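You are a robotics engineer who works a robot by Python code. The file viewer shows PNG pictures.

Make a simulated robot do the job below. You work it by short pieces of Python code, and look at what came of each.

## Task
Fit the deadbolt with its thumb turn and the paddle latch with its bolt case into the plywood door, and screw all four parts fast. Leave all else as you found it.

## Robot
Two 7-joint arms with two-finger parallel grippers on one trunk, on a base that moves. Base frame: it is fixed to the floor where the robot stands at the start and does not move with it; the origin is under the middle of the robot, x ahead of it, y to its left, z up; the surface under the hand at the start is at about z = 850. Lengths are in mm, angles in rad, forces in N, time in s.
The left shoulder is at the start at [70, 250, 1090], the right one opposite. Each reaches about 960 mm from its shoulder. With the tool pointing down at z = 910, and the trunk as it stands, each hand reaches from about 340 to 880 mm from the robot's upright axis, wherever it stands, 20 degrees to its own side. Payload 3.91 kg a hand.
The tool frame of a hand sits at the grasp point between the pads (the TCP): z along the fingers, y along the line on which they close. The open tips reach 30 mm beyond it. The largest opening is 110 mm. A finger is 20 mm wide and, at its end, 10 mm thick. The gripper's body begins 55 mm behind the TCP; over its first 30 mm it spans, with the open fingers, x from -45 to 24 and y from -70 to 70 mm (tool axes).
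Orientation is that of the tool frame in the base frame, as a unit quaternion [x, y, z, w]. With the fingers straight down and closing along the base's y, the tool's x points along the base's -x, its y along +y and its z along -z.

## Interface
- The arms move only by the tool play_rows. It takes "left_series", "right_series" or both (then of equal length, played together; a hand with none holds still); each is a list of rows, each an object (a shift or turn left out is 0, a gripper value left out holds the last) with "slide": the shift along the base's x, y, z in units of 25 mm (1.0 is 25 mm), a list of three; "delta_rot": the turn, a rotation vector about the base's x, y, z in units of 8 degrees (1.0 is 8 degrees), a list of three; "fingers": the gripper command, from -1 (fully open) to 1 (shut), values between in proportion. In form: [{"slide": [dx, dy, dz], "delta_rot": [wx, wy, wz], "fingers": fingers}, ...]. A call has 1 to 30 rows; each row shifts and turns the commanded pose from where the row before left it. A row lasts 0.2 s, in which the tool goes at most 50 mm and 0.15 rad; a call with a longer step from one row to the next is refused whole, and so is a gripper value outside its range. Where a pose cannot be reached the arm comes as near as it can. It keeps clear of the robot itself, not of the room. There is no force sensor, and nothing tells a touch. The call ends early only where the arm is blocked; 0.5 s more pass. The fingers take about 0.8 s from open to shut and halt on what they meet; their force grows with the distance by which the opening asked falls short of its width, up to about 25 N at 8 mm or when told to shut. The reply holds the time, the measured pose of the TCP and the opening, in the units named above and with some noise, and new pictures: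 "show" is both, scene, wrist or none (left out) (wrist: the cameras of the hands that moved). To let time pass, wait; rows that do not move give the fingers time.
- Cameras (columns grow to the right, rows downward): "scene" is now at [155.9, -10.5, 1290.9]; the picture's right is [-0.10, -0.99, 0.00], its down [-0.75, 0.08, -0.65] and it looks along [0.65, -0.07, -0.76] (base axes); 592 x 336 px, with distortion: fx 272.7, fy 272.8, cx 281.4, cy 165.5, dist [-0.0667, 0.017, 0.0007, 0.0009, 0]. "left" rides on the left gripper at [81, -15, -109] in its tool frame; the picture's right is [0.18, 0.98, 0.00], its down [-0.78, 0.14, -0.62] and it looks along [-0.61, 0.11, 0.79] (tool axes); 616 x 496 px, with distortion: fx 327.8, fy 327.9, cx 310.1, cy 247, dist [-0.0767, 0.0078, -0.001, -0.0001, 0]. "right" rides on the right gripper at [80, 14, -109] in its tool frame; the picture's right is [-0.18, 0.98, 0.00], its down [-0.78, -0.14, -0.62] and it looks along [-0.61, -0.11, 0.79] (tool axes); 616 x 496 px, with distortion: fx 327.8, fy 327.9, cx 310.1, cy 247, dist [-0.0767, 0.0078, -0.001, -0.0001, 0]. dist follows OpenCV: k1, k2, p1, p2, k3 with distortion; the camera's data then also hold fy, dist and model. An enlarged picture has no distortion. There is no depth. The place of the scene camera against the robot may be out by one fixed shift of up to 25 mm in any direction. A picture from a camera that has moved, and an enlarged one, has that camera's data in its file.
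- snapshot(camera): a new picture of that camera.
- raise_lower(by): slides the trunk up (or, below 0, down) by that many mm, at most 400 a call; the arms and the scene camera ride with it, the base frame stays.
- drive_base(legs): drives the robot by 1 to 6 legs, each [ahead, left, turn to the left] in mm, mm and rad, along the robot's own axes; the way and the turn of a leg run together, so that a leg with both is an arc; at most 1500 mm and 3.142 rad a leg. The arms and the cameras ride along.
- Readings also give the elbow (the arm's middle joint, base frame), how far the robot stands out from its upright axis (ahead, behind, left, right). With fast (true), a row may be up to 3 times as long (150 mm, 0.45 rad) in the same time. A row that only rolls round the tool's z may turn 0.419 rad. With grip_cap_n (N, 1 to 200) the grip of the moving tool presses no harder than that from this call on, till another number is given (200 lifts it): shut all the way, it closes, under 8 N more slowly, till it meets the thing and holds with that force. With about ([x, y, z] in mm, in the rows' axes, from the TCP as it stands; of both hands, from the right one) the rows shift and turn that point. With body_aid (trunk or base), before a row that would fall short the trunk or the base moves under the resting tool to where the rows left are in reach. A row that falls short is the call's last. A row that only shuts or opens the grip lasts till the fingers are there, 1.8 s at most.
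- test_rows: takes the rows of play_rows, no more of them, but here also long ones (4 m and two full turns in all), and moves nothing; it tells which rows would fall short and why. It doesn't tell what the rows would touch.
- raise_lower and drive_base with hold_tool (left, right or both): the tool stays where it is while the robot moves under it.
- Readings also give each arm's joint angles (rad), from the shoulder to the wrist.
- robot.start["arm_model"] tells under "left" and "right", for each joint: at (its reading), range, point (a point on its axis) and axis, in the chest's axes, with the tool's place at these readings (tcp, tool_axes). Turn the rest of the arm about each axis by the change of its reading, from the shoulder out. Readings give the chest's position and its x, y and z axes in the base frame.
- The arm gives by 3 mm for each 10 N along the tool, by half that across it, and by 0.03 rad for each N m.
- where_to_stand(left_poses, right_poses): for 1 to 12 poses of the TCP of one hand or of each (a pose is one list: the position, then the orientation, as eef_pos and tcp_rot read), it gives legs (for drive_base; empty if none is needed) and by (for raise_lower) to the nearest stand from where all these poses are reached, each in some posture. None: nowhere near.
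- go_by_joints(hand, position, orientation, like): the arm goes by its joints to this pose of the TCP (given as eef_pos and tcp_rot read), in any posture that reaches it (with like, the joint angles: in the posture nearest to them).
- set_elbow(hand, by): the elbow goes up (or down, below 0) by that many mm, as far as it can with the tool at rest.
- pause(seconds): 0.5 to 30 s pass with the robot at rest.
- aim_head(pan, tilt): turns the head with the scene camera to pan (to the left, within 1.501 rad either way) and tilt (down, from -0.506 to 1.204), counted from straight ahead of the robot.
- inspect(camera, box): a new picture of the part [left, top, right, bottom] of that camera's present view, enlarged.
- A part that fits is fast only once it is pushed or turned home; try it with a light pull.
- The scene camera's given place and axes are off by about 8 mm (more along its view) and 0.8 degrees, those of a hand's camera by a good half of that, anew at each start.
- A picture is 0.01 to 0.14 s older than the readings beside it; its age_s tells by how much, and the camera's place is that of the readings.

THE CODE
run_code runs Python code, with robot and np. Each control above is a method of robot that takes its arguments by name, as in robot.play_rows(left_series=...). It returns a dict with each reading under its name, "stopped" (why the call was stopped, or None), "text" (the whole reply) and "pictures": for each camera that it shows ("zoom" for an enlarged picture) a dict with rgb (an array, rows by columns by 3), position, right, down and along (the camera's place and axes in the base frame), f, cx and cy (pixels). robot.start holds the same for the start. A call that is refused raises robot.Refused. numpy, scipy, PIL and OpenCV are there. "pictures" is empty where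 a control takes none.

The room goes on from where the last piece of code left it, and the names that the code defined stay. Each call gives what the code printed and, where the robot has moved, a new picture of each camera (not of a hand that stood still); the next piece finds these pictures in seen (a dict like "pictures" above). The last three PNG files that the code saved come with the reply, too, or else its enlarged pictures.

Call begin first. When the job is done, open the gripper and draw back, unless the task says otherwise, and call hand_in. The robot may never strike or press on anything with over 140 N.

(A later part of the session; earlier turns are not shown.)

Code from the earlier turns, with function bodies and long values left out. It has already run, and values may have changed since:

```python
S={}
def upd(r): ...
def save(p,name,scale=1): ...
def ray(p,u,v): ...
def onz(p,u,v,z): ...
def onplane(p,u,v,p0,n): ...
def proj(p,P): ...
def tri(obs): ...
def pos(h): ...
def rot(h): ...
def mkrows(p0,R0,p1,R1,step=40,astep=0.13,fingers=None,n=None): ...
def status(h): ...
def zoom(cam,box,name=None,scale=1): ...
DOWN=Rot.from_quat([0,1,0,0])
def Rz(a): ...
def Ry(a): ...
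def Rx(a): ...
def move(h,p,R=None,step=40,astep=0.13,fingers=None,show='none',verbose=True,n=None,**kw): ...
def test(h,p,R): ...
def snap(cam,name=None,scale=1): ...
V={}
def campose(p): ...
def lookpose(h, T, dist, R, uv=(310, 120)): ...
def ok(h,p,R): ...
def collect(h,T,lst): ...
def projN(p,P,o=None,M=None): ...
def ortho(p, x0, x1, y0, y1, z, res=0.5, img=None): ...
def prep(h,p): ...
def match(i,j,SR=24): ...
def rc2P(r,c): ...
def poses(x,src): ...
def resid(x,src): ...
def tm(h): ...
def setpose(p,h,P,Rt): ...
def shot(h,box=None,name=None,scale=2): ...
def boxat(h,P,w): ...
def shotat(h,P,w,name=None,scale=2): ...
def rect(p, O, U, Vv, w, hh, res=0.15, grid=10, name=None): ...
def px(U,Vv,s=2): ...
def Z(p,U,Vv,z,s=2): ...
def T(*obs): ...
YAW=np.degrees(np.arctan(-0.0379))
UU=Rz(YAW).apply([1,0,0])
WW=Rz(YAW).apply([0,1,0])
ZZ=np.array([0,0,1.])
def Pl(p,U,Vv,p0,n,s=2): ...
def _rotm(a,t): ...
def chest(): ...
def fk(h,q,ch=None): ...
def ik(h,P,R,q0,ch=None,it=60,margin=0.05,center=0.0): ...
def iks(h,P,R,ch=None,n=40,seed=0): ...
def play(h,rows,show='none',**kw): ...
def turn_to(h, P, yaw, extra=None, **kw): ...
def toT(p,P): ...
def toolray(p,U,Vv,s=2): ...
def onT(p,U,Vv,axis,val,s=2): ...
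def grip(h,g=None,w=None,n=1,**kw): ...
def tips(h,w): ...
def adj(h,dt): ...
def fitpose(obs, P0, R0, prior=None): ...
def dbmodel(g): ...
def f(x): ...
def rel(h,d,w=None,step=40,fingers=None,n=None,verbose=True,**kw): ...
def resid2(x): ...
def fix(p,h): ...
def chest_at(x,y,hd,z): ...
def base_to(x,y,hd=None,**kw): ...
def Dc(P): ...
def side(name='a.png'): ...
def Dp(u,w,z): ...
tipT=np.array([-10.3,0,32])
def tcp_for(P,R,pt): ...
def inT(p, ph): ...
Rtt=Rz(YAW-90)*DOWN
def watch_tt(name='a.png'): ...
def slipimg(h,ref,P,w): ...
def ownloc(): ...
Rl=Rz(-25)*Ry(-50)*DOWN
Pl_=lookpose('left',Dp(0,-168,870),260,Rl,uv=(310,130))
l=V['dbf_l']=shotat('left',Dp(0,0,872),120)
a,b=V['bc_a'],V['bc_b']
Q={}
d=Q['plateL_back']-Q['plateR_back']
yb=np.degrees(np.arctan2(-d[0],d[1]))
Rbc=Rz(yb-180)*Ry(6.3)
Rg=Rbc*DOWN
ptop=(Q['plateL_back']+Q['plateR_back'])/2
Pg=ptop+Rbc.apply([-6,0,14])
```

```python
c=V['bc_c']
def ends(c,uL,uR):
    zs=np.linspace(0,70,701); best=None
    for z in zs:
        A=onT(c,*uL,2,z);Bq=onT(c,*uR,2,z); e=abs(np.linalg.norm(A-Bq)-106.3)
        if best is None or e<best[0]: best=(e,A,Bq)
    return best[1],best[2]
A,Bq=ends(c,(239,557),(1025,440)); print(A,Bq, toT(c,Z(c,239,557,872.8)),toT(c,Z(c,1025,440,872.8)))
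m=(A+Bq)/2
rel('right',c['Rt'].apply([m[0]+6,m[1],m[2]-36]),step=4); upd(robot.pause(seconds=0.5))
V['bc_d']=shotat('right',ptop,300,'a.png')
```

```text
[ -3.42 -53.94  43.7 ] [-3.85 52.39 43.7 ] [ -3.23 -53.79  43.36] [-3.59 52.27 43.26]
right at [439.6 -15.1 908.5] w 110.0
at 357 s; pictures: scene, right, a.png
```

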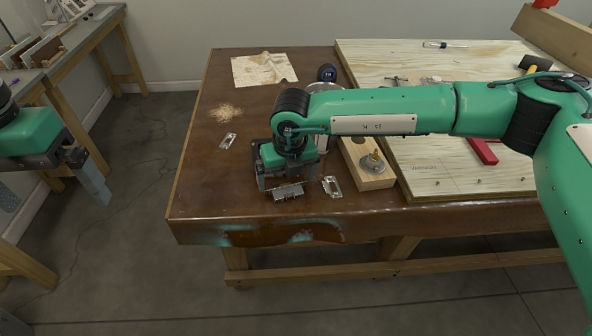

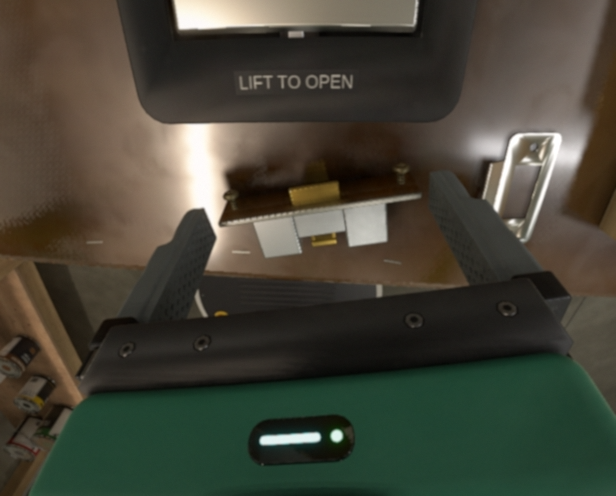

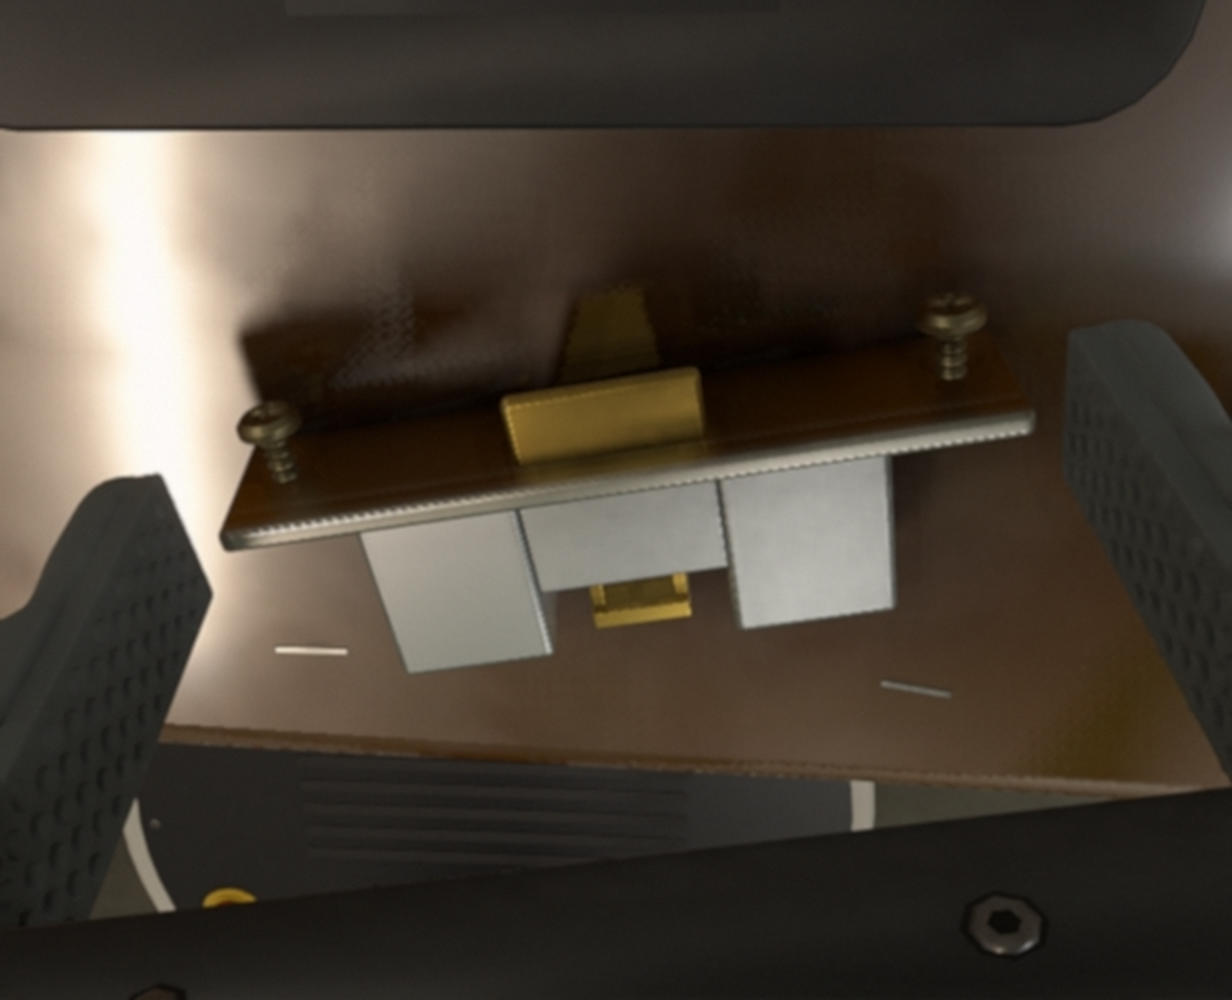

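```python
c=V['bc_d']; A,Bq=ends(c,(223,552),(1036,433)); print(A,Bq); m=(A+Bq)/2
rel('right',c['Rt'].apply([m[0]+6,m[1]-0.15,0]),n=1); rel('right',c['Rt'].apply([0,0,m[2]-14]),step=2); upd(robot.pause(seconds=0.5))
V['bc_e']=shotat('right',ptop,300,'a.png')
```

```text
[ -5.63 -53.11  35.6 ] [-5.88 53.2  35.6 ]
right at [439.5 -15.  908.9] w 110.0
right at [441.3 -15.  888. ] w 110.0
at 360 s; pictures: scene, right, a.png
```

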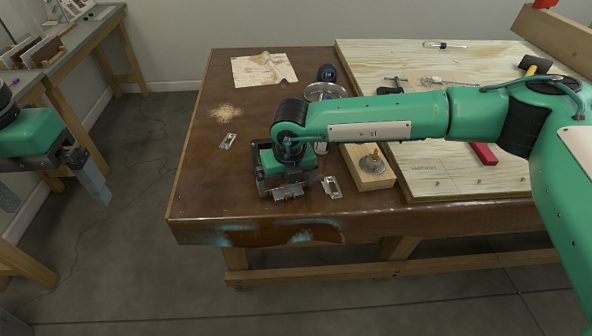

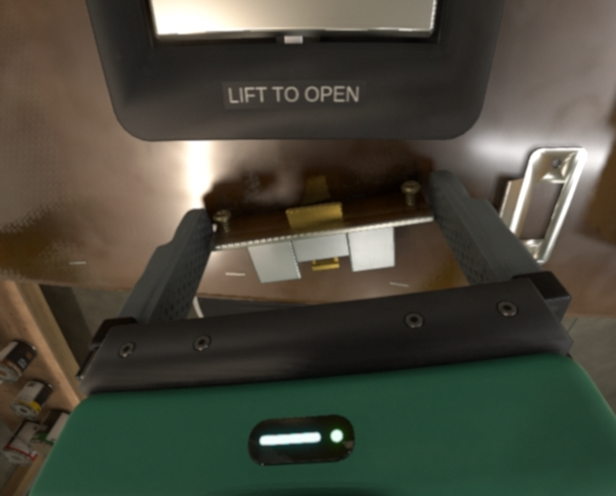

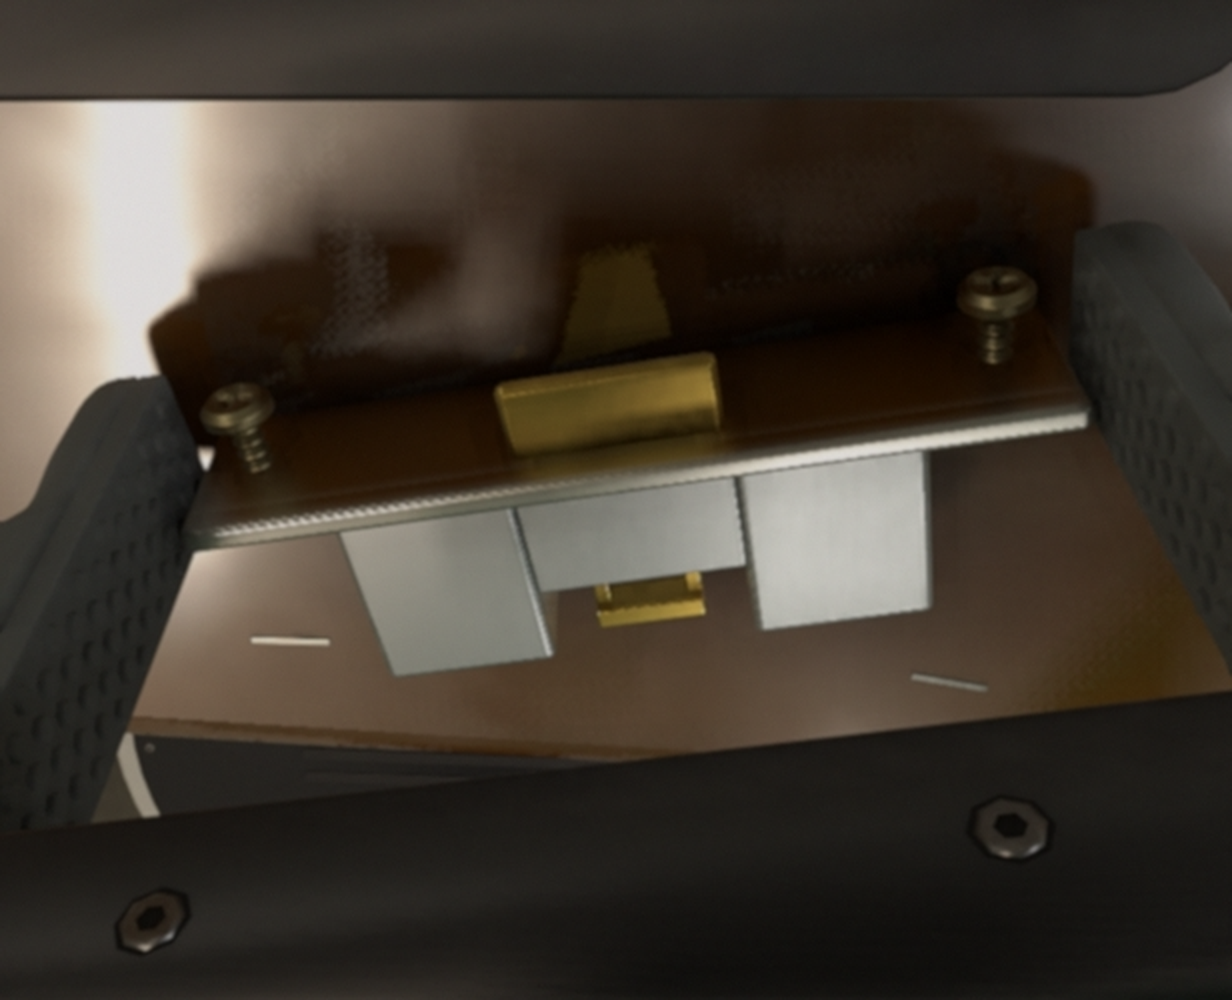

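```python
c=V['bc_e']; print(ends(c,(189,550),(1090,427)))
grip('right',1,n=3,grip_cap_n=30)
rel('right',[0,0,25],step=6); upd(robot.pause(seconds=0.5))
V['bc_f']=shotat('right',pos('right')+rot('right').apply([-10,0,25]),300,'a.png'); print(S['right_width'])
```

```text
(array([ -5.94, -53.16,  15.5 ]), array([-6.42, 53.17, 15.5 ]))
right width 107.6
right at [441.6 -13.  911.5] w 107.6
107.6
at 363 s; pictures: scene, right, a.png
```

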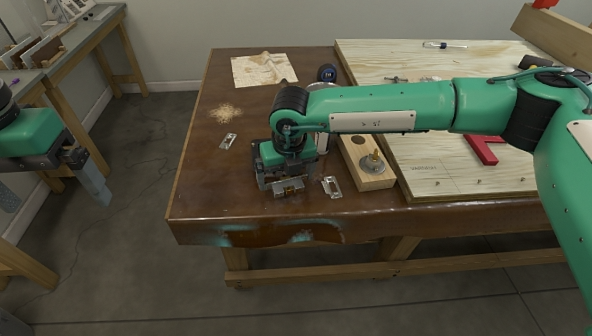

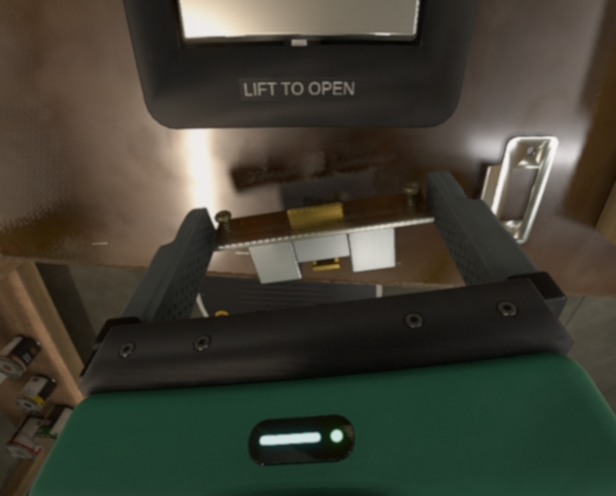

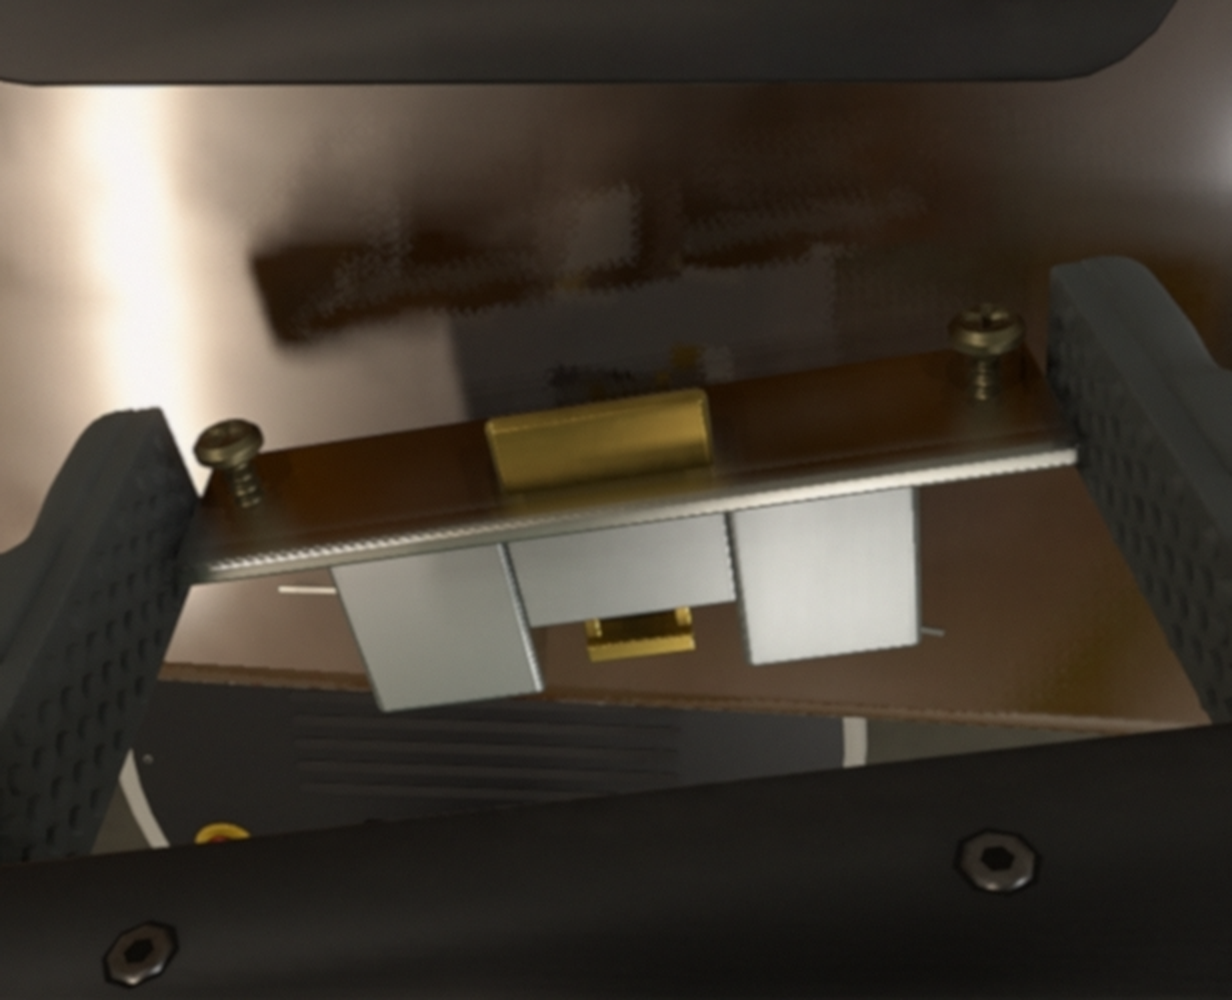

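```python
rel('right',[-20,0,180]); move('right',[390,-110,1150],Rz(-90)*DOWN); move('right',[380,-135,1150],Rz(70)*DOWN if 0 else DOWN)
TT=pos('right')+[15,0,-28]
Rl=Rz(-75)*Ry(-70)*DOWN; Pl_=lookpose('left',TT,310,Rl,uv=(310,130)); print(Pl_,ok('left',Pl_,Rl))
move('left',[290,170,1150],Rz(-70)*Ry(-30)*DOWN); move('left',Pl_,Rl); upd(robot.pause(seconds=0.5))
V['bc_g']=shotat('left',TT,130); V['bc_g_r']=shot('right')
move('right',pos('right'),Rz(55)*DOWN); upd(robot.pause(seconds=0.5))
V['bc_h']=shotat('left',TT,160); V['bc_h_r']=shot('right')
save(V['bc_g'],'a.png',2);save(V['bc_h'],'b.png',2)
```

```text
right at [ 420.4  -13.7 1093.8] w 107.6
right at [ 390.7 -111.2 1147.4] err [ 0.7 -1.2 -2.6] rot err [ 0.4   0.57 -0.24] w 107.6
right at [ 380.1 -133.9 1150.7] err [0.1 1.1 0.7] rot err [0.34 0.11 0.23] w 107.6
[ 346.33   38.57 1171.45] (True, 'every row is in reach')
left at [ 292.2  169.6 1151.6] err [ 2.2 -0.4  1.6] rot err [-0.17 -0.33 -0.01] w 110.0
left at [ 344.7   38.4 1171.4] err [-1.63 -0.17 -0.05] rot err [-0.03  0.16 -0.03] w 110.0
right at [ 379.4 -135.  1151.4] err [-0.7  0.  -0.6] rot err [ 0.36 -0.2  -0.23] w 107.6
at 378 s; pictures: scene, right, left, a.png, b.png
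```

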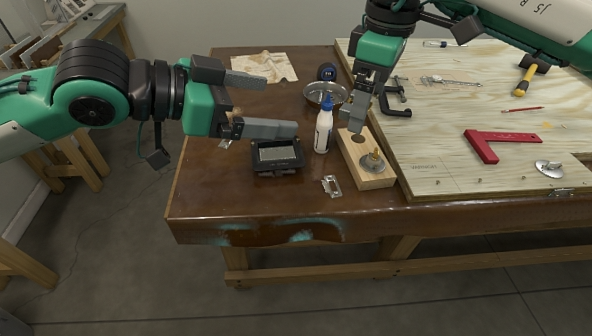

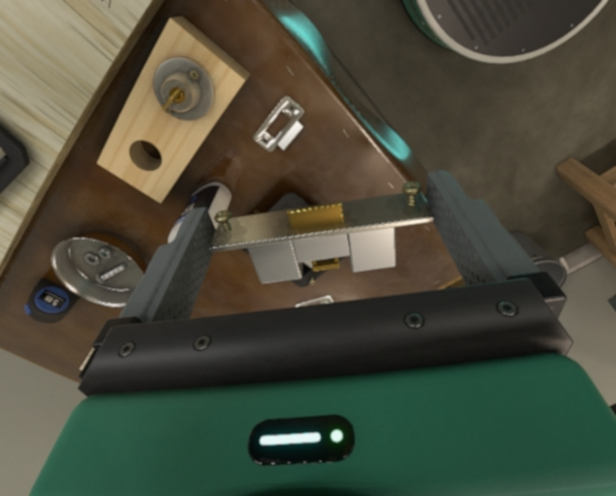

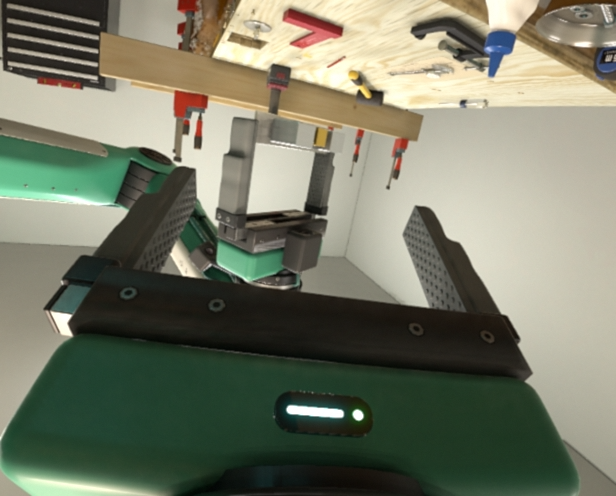

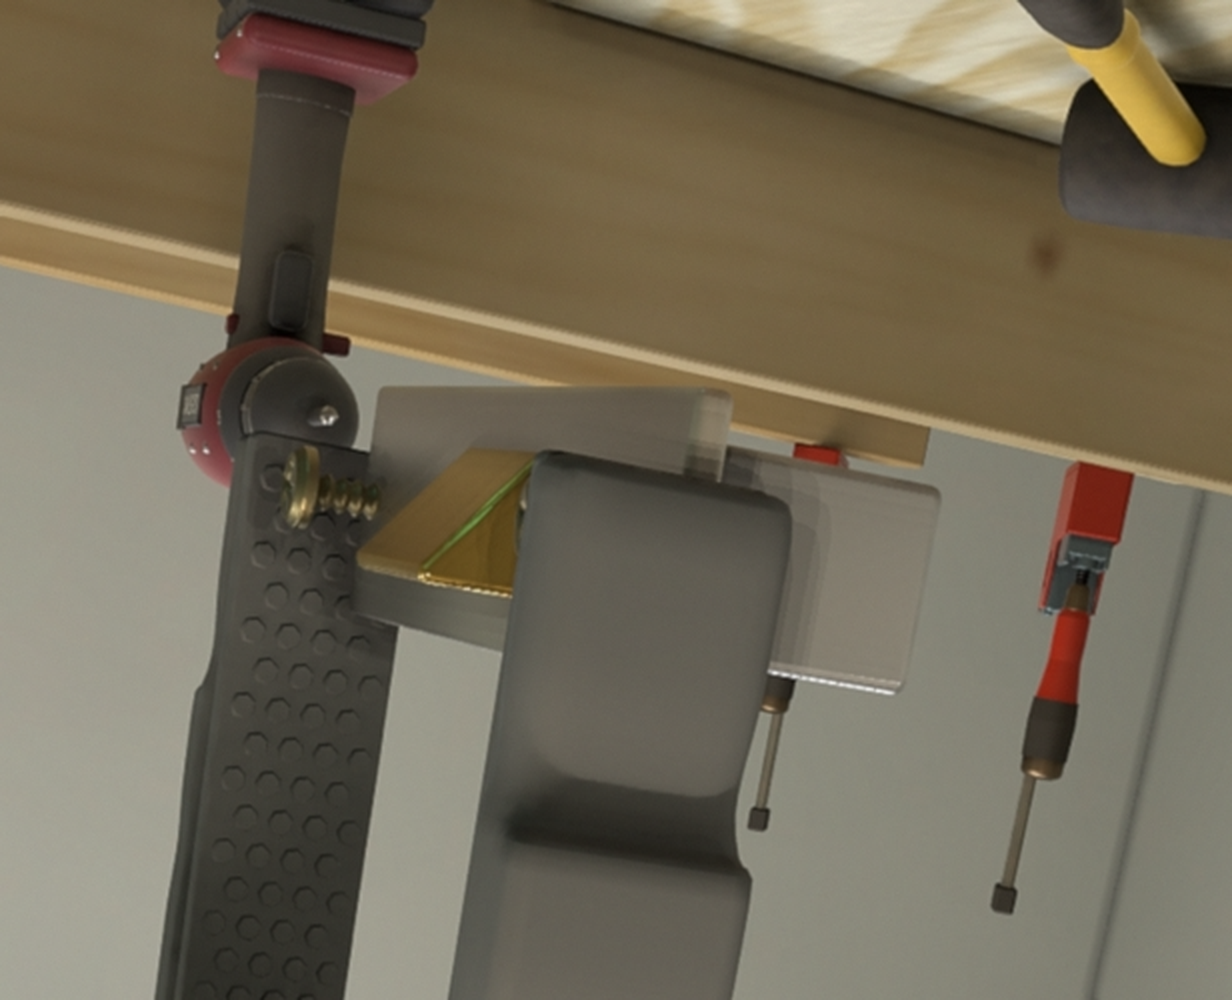

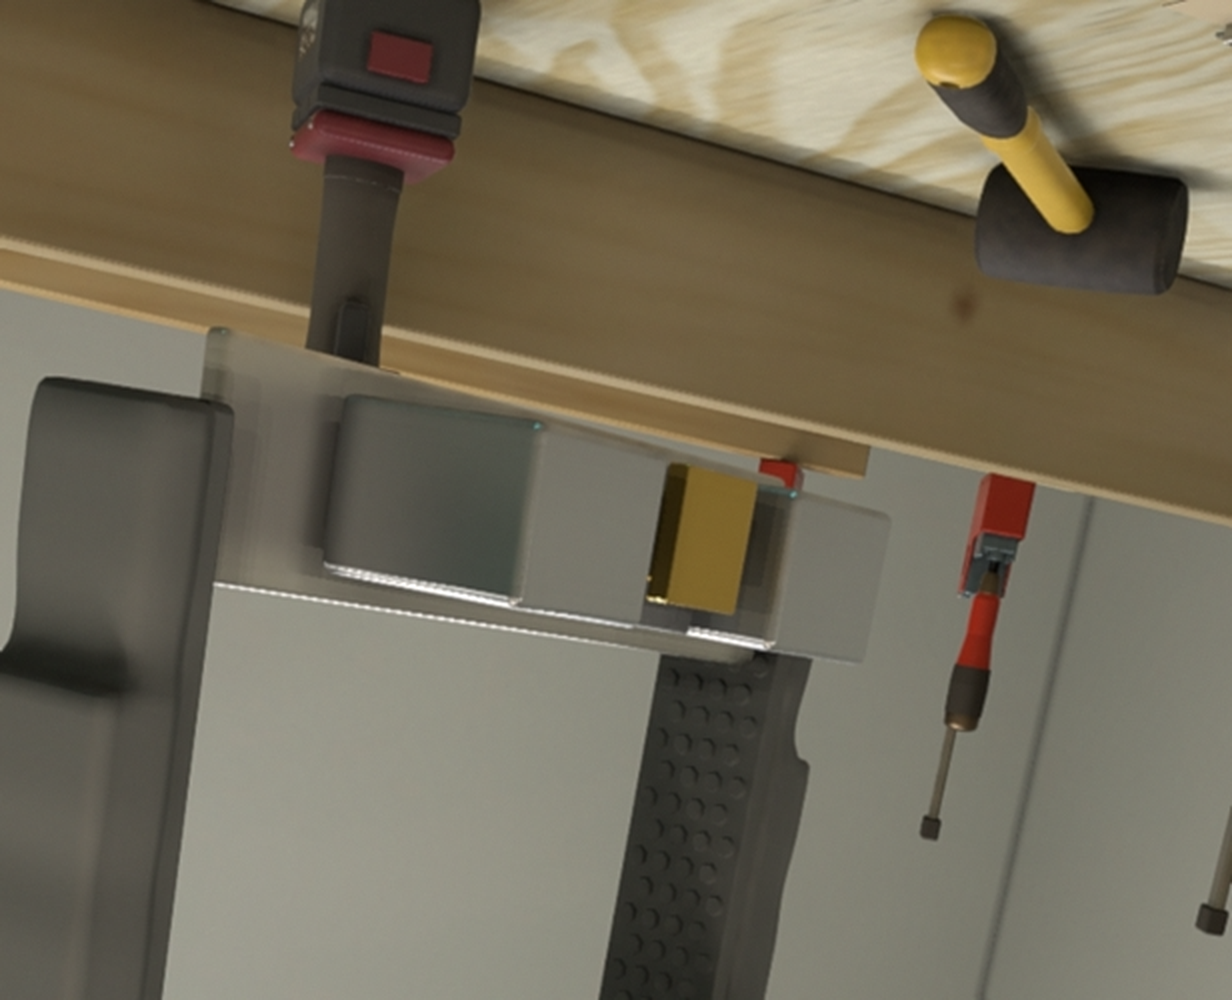

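```python
g_,h_=inT(V['bc_g'],V['bc_g_r']),inT(V['bc_h'],V['bc_h_r']); o_=inT(V['bc_f'],V['bc_f'])
print('rear bottom L',*T((g_,941,487),(h_,541,422)))
print('rear top L',*T((g_,901,696),(h_,518,608),(o_,921,643)))
print('plate bottom back L',*T((g_,731,390),(h_,226,327)))
print('rear top R',*T((h_,861,663),(o_,384,713)))
print('rear top L2',*T((h_,644,628),(o_,750,666)),'R2',*T((h_,771,650),(o_,544,691)))
i1=rect(g_,[-15,35.5,28],[-1,0,0],[0,0,-1],70,50,res=0.1,grid=5); i2=rect(h_,[-15,35.5,28],[-1,0,0],[0,0,-1],70,50,res=0.1,grid=5)
save(np.hstack([i1,i2]),'a.png')
```

```text
rear bottom L [-33.32  35.43  34.76] [0.63, 0.63]
rear top L [-33.37  35.46  16.85] [0.23, 0.99, 0.89]
plate bottom back L [-5.66 52.87 37.95] [0.59, 0.59]
rear top R [-33.26 -34.98  16.71] [0.59, 0.59]
rear top L2 [-33.68  13.6   16.81] [0.98, 0.98] R2 [-33.29 -13.38  16.68] [0.89, 0.89]
at 378 s; pictures: a.png
```

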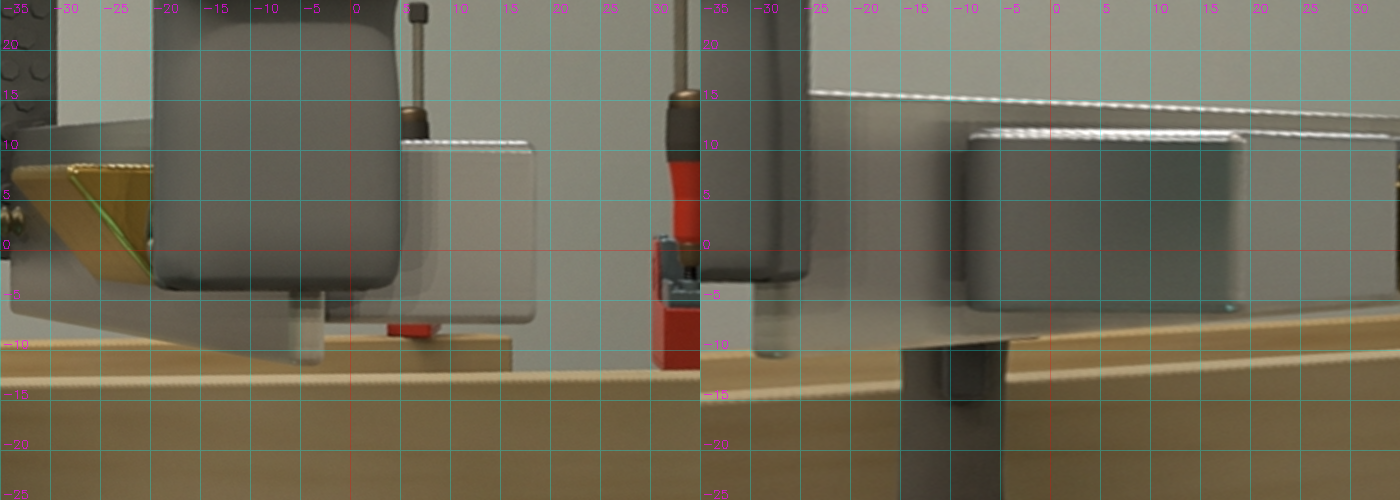

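```python
move('left',[290,200,1150],Rz(-70)*Ry(-30)*DOWN)
move('right',[340,-200,1150],Rz(10)*DOWN)
base_to(-200,-470,-0.2)
upd(robot.aim_head(pan=-0.4,tilt=0.8))
Rb=Rz(YAW)*Ry(-0.3)*DOWN
MORT=Dp(0,-169.5,867.4)
Pb=tcp_for(MORT-UU*15,Rb,[-33.4,0,25.8]); print(Pb)
move('right',Pb+[0,0,80],Rb); print(S['right_elbow']); move('right',Pb,Rb,step=20); print(S['right_elbow'],S['right_joint angles'])
Rl=Rz(-85)*Ry(-50)*DOWN; Pl_=lookpose('left',MORT-UU*15,330,Rl,uv=(310,130)); print(Pl_,ok('left',Pl_,Rl))
```

```text
left at [ 290.9  199.8 1151.4] err [ 0.9 -0.2  1.4] rot err [0.12 0.08 0.04] w 110.0
right at [ 339.5 -200.1 1150.2] err [-0.5 -0.1  0.2] rot err [ 0.01 -0.11  0.33] w 107.6
base [-202.4, -465.5, -0.201] chest [-198.5, -467.8, 1177.3]
[ 299.38 -871.54  893.02]
right at [ 297.2 -871.5  972.2] err [-2.18  0.04 -0.82] rot err [0.01 0.3  0.45] w 107.6
[-9.3, -1087.1, 1166.9]
right at [ 300.5 -869.5  892.3] err [ 1.12  2.04 -0.72] rot err [ 0.   -0.27 -0.01] w 107.6
[-4.2, -1084.8, 1137.3] [1.391, 0.946, -1.587, 1.81, -1.723, 1.428, -2.426]
[ 314.47 -703.5   981.93] (True, 'every row is in reach')
at 390 s; pictures: scene, right, left
```

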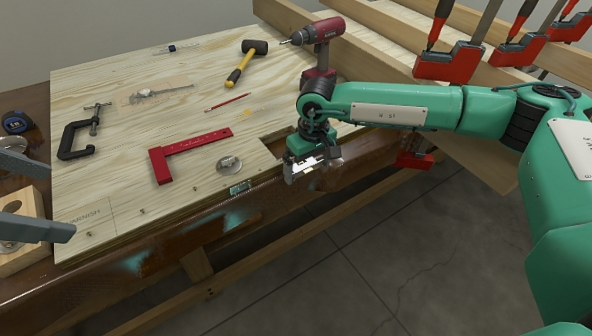

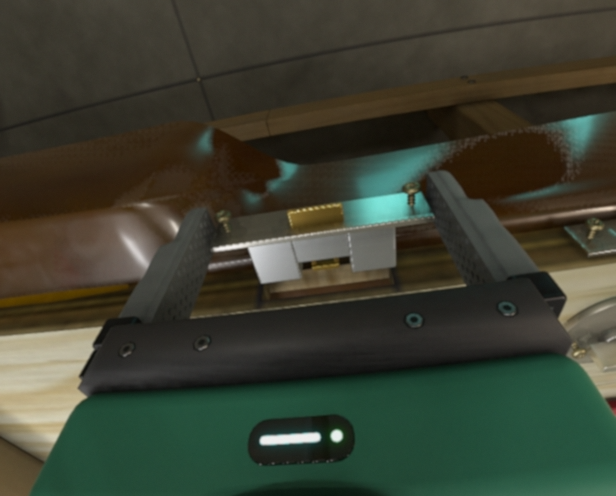

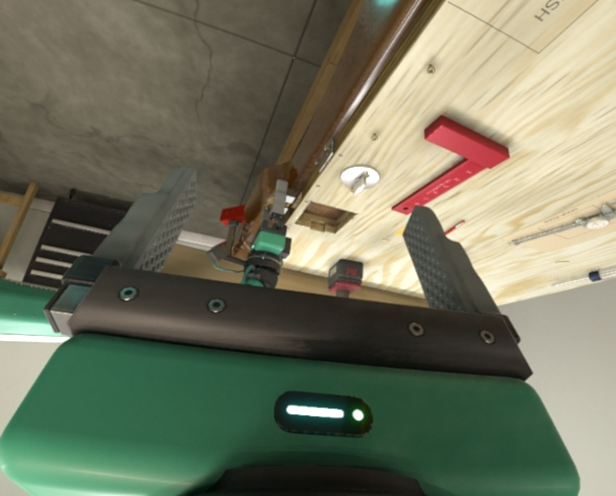

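```python
Rl=Rz(-86)*Ry(-56)*DOWN; Pl_=lookpose('left',MORT-UU*15,330,Rl,uv=(310,130)); print(Pl_)
move('left',Pl_+[0,60,80],Rz(-86)*Ry(-45)*DOWN); move('left',Pl_,Rl)
rel('right',UU*11,step=4)
def watch_bc(name='a.png'):
    upd(robot.pause(seconds=0.5)); l=shotat('left',MORT-UU*10+WW*20,110); r_=shotat('right',MORT-UU*10,230)
    print('rear',Dc(r_['tcp']+r_['Rt'].apply([-33.4,0,25.8])),(r_['Rt']*Rb.inv()).as_rotvec(degrees=True))
    i1=rect(l,MORT+WW*36.5-UU*10,UU,ZZ,50,50,res=0.1,grid=5); i2=rect(r_,MORT-UU*10+[0,0,9.7],-WW,UU,100,50,res=0.1,grid=5)
    save(np.hstack([i1,i2]),name); return l,r_
l,r_=watch_bc()
```

```text
[ 316.66 -692.19  963.5 ]
left at [ 316.1 -632.9 1040.7] err [-0.56 -0.71 -2.8 ] rot err [ 0.   -0.15  0.09] w 110.0
left at [ 317.7 -692.7  965.3] err [ 1.04 -0.51  1.8 ] rot err [ 0.11  0.03 -0.16] w 110.0
right at [ 310.8 -871.   892.8] w 107.6
rear [  -3.13 -169.1   867.7 ] [ 0.1  -0.35 -0.13]
at 395 s; pictures: scene, right, left, a.png
```

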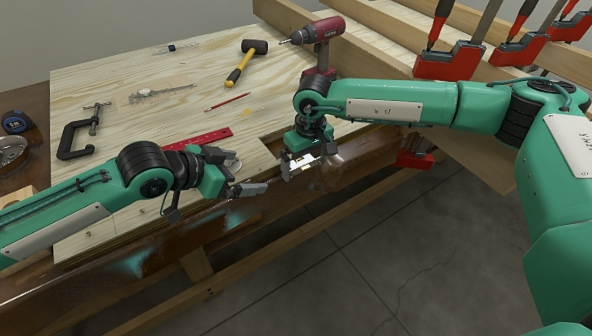

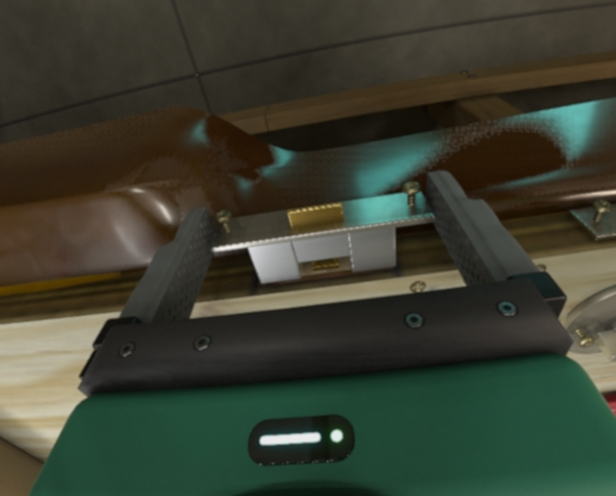

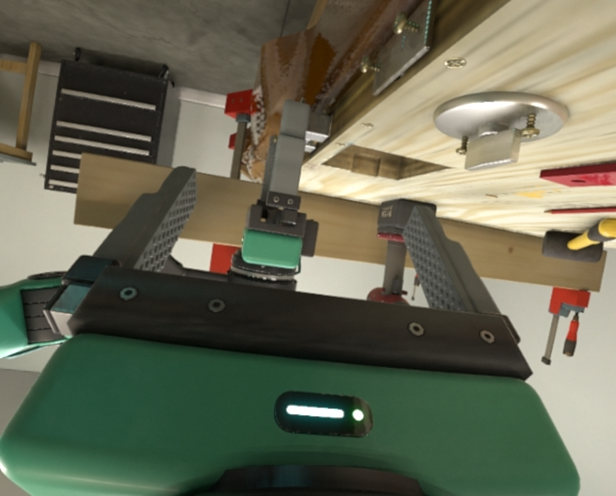

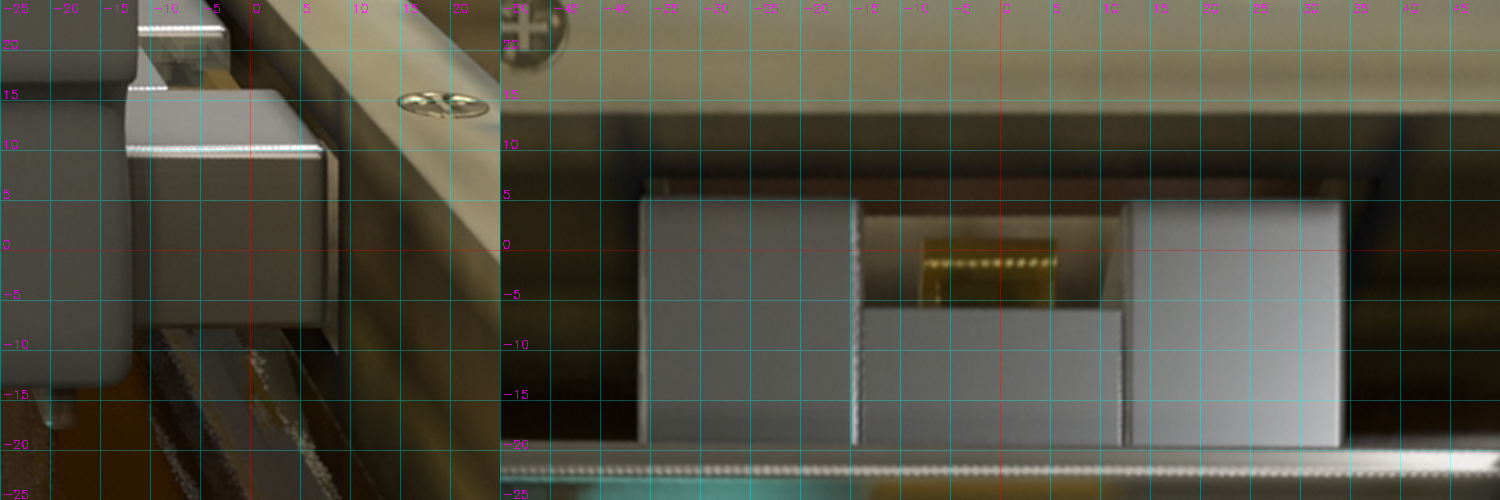

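```python
rel('right',-WW*1.2+[0,0,-1.7],n=2); l,r_=watch_bc('b.png')
rel('right',UU*7,step=1.5); l,r_=watch_bc('a.png')
```

```text
right at [ 311.4 -873.2  890.9] w 107.6
rear [  -2.19 -170.83  865.6 ] [ 0.16 -0.28 -0.24]
right at [ 318.  -874.   892.3] w 107.6
rear [   3.78 -171.4   867.02] [ 0.08 -0.36 -0.15]
at 398 s; pictures: scene, right, b.png, a.png
```

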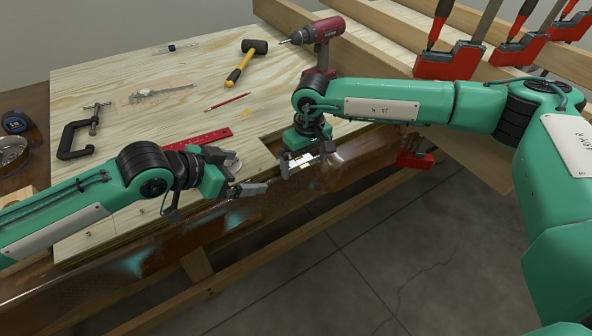

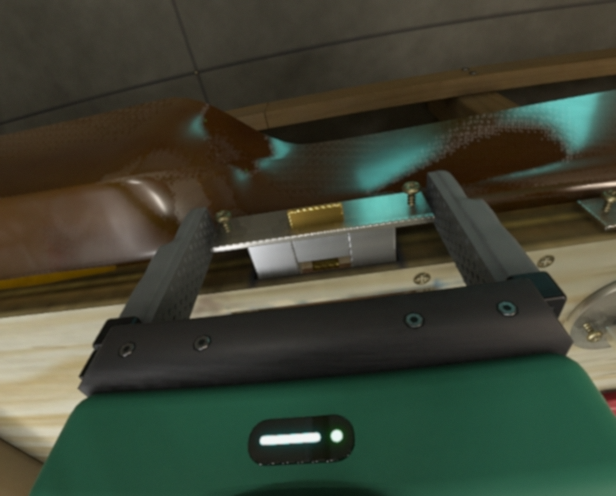

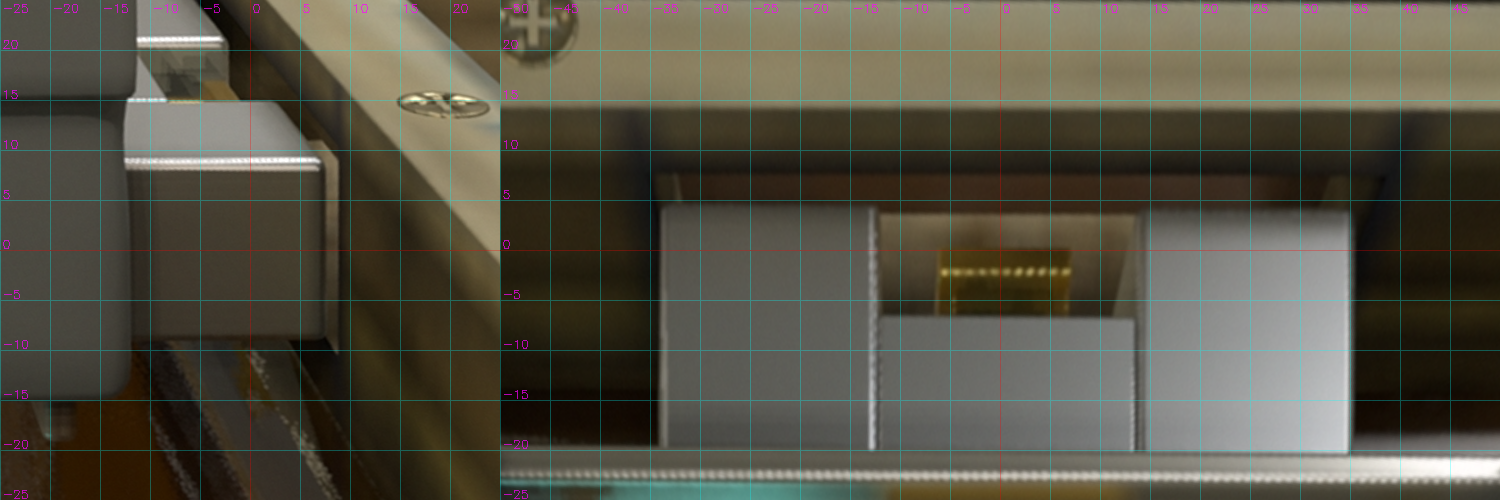

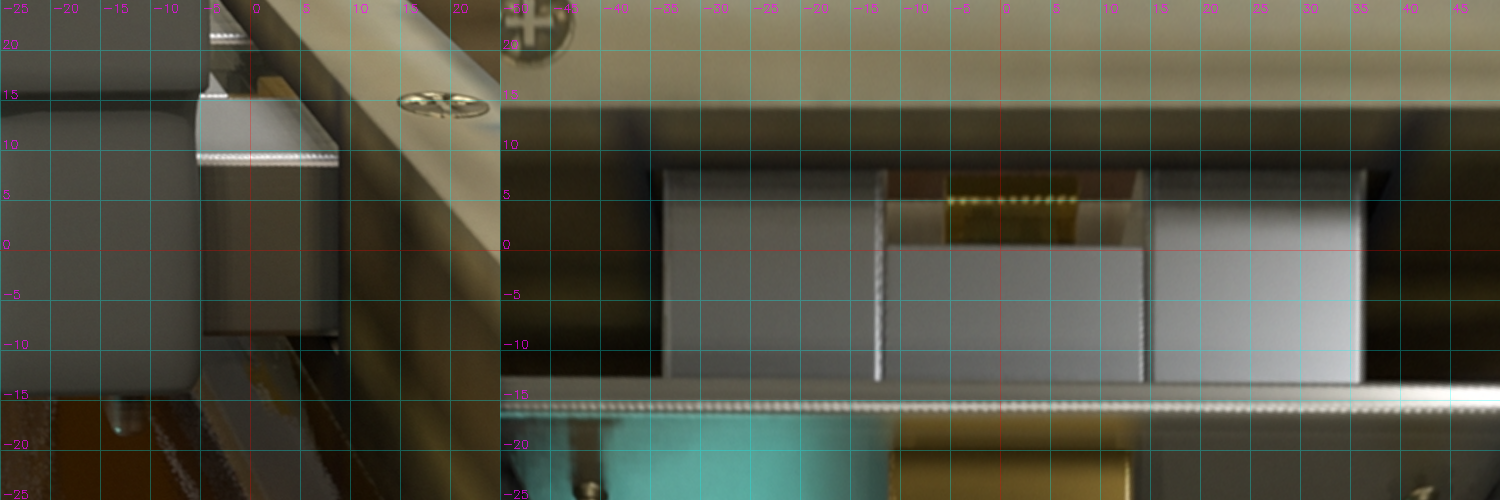

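```python
rel('right',UU*15.5-WW*0.4+[0,0,-0.6],step=2); l,r_=watch_bc('b.png')
grip('right',-1,n=2); l,r_=watch_bc('a.png')
```

```text
right at [ 334.3 -874.1  890.9] w 107.6
rear [  20.25 -170.6   865.55] [ 0.13 -0.35 -0.12]
right width 110.2
rear [  20.2  -171.01  865.84] [ 0.18 -0.28 -0.71]
at 402 s; pictures: scene, right, b.png, a.png
```

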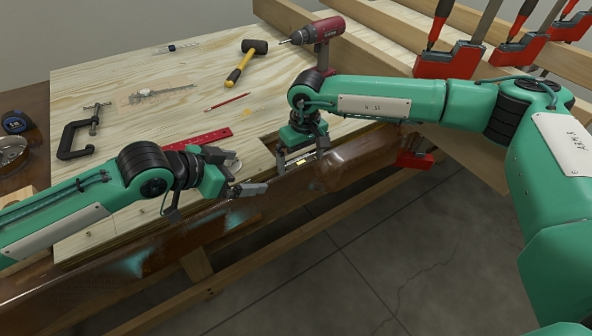

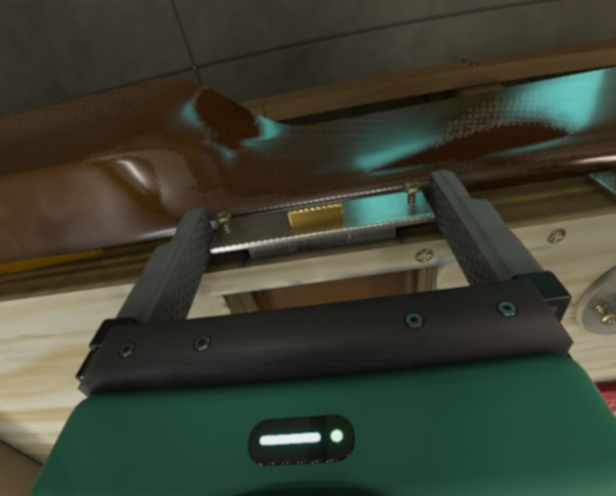

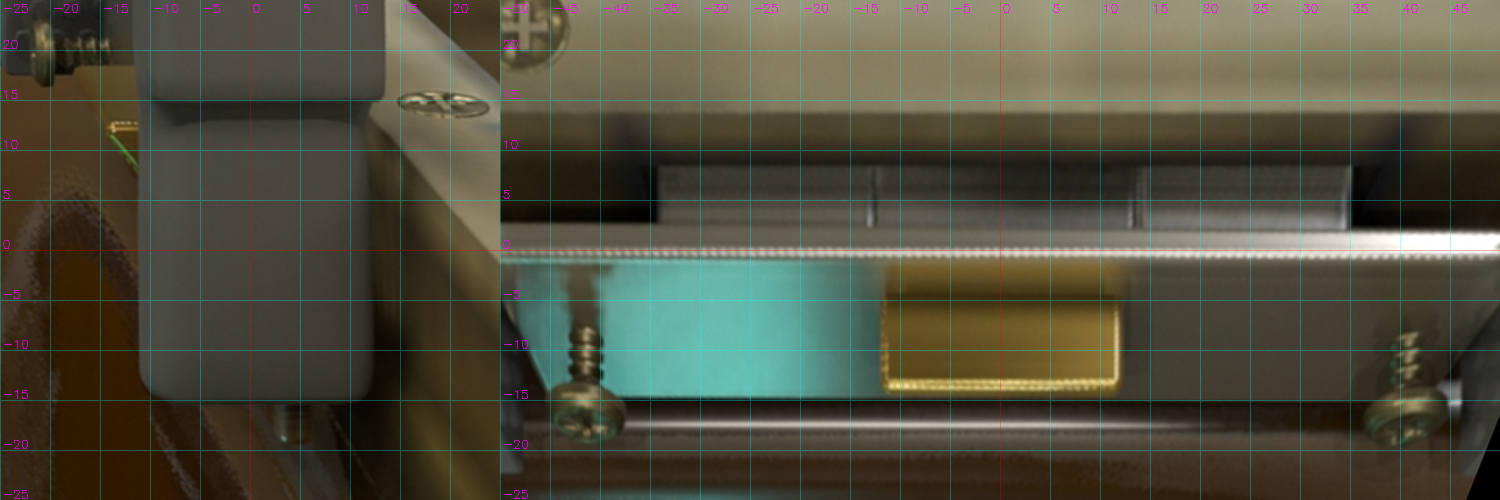

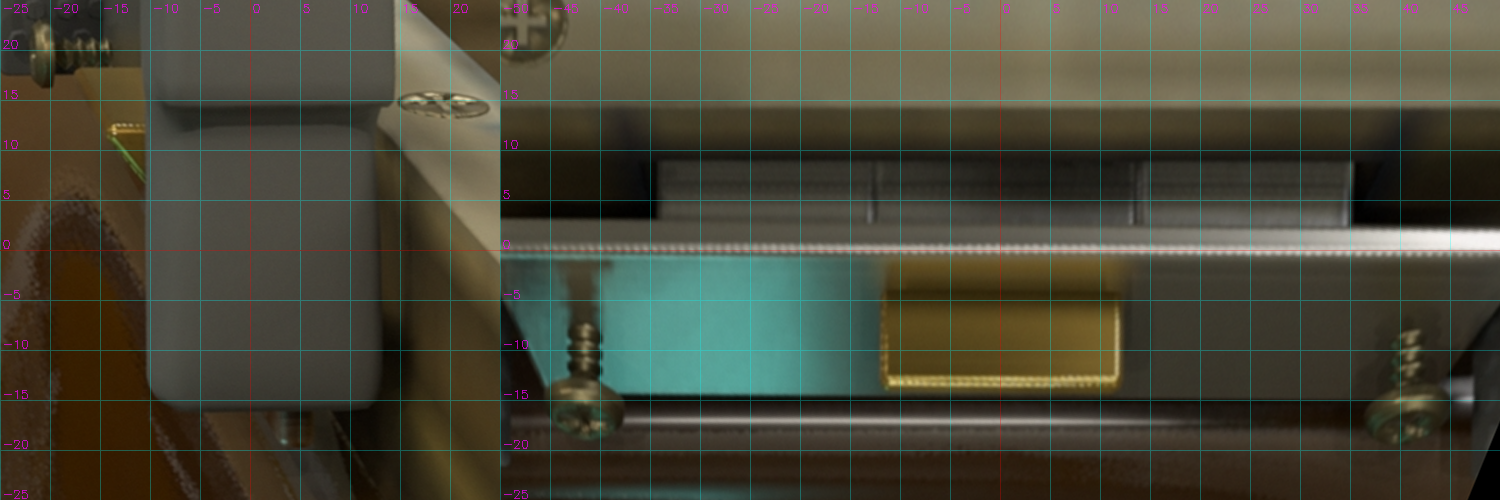

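```python
rel('right',[0,0,35]-UU*1,step=4); rel('right',-UU*35,step=15); grip('right',w=38,n=3)
Rp=Rz(YAW)*Ry(-10)*DOWN
move('right',tcp_for(Dp(-24,-170.3,865.5),Rp,tipT),Rp,step=10); l,r_=watch_bc('b.png'); tip=Dc(r_['tcp']+r_['Rt'].apply(tipT)); print(tip)
save(shotat('right',MORT,300),'a.png',2)
```

```text
right at [ 333.9 -874.1  926.1] w 110.2
right at [ 298.  -872.4  927.3] w 110.2
right width 38.0
right at [ 308.2 -872.8  893.7] err [ 0.02 -0.13 -1.53] rot err [-0.47  0.25 -0.29] w 38.0
rear [  -2.59 -171.1   874.3 ] [-0.85 -9.43 -0.28]
[ -24.31 -171.06  864.28]
at 408 s; pictures: scene, right, b.png, a.png
```

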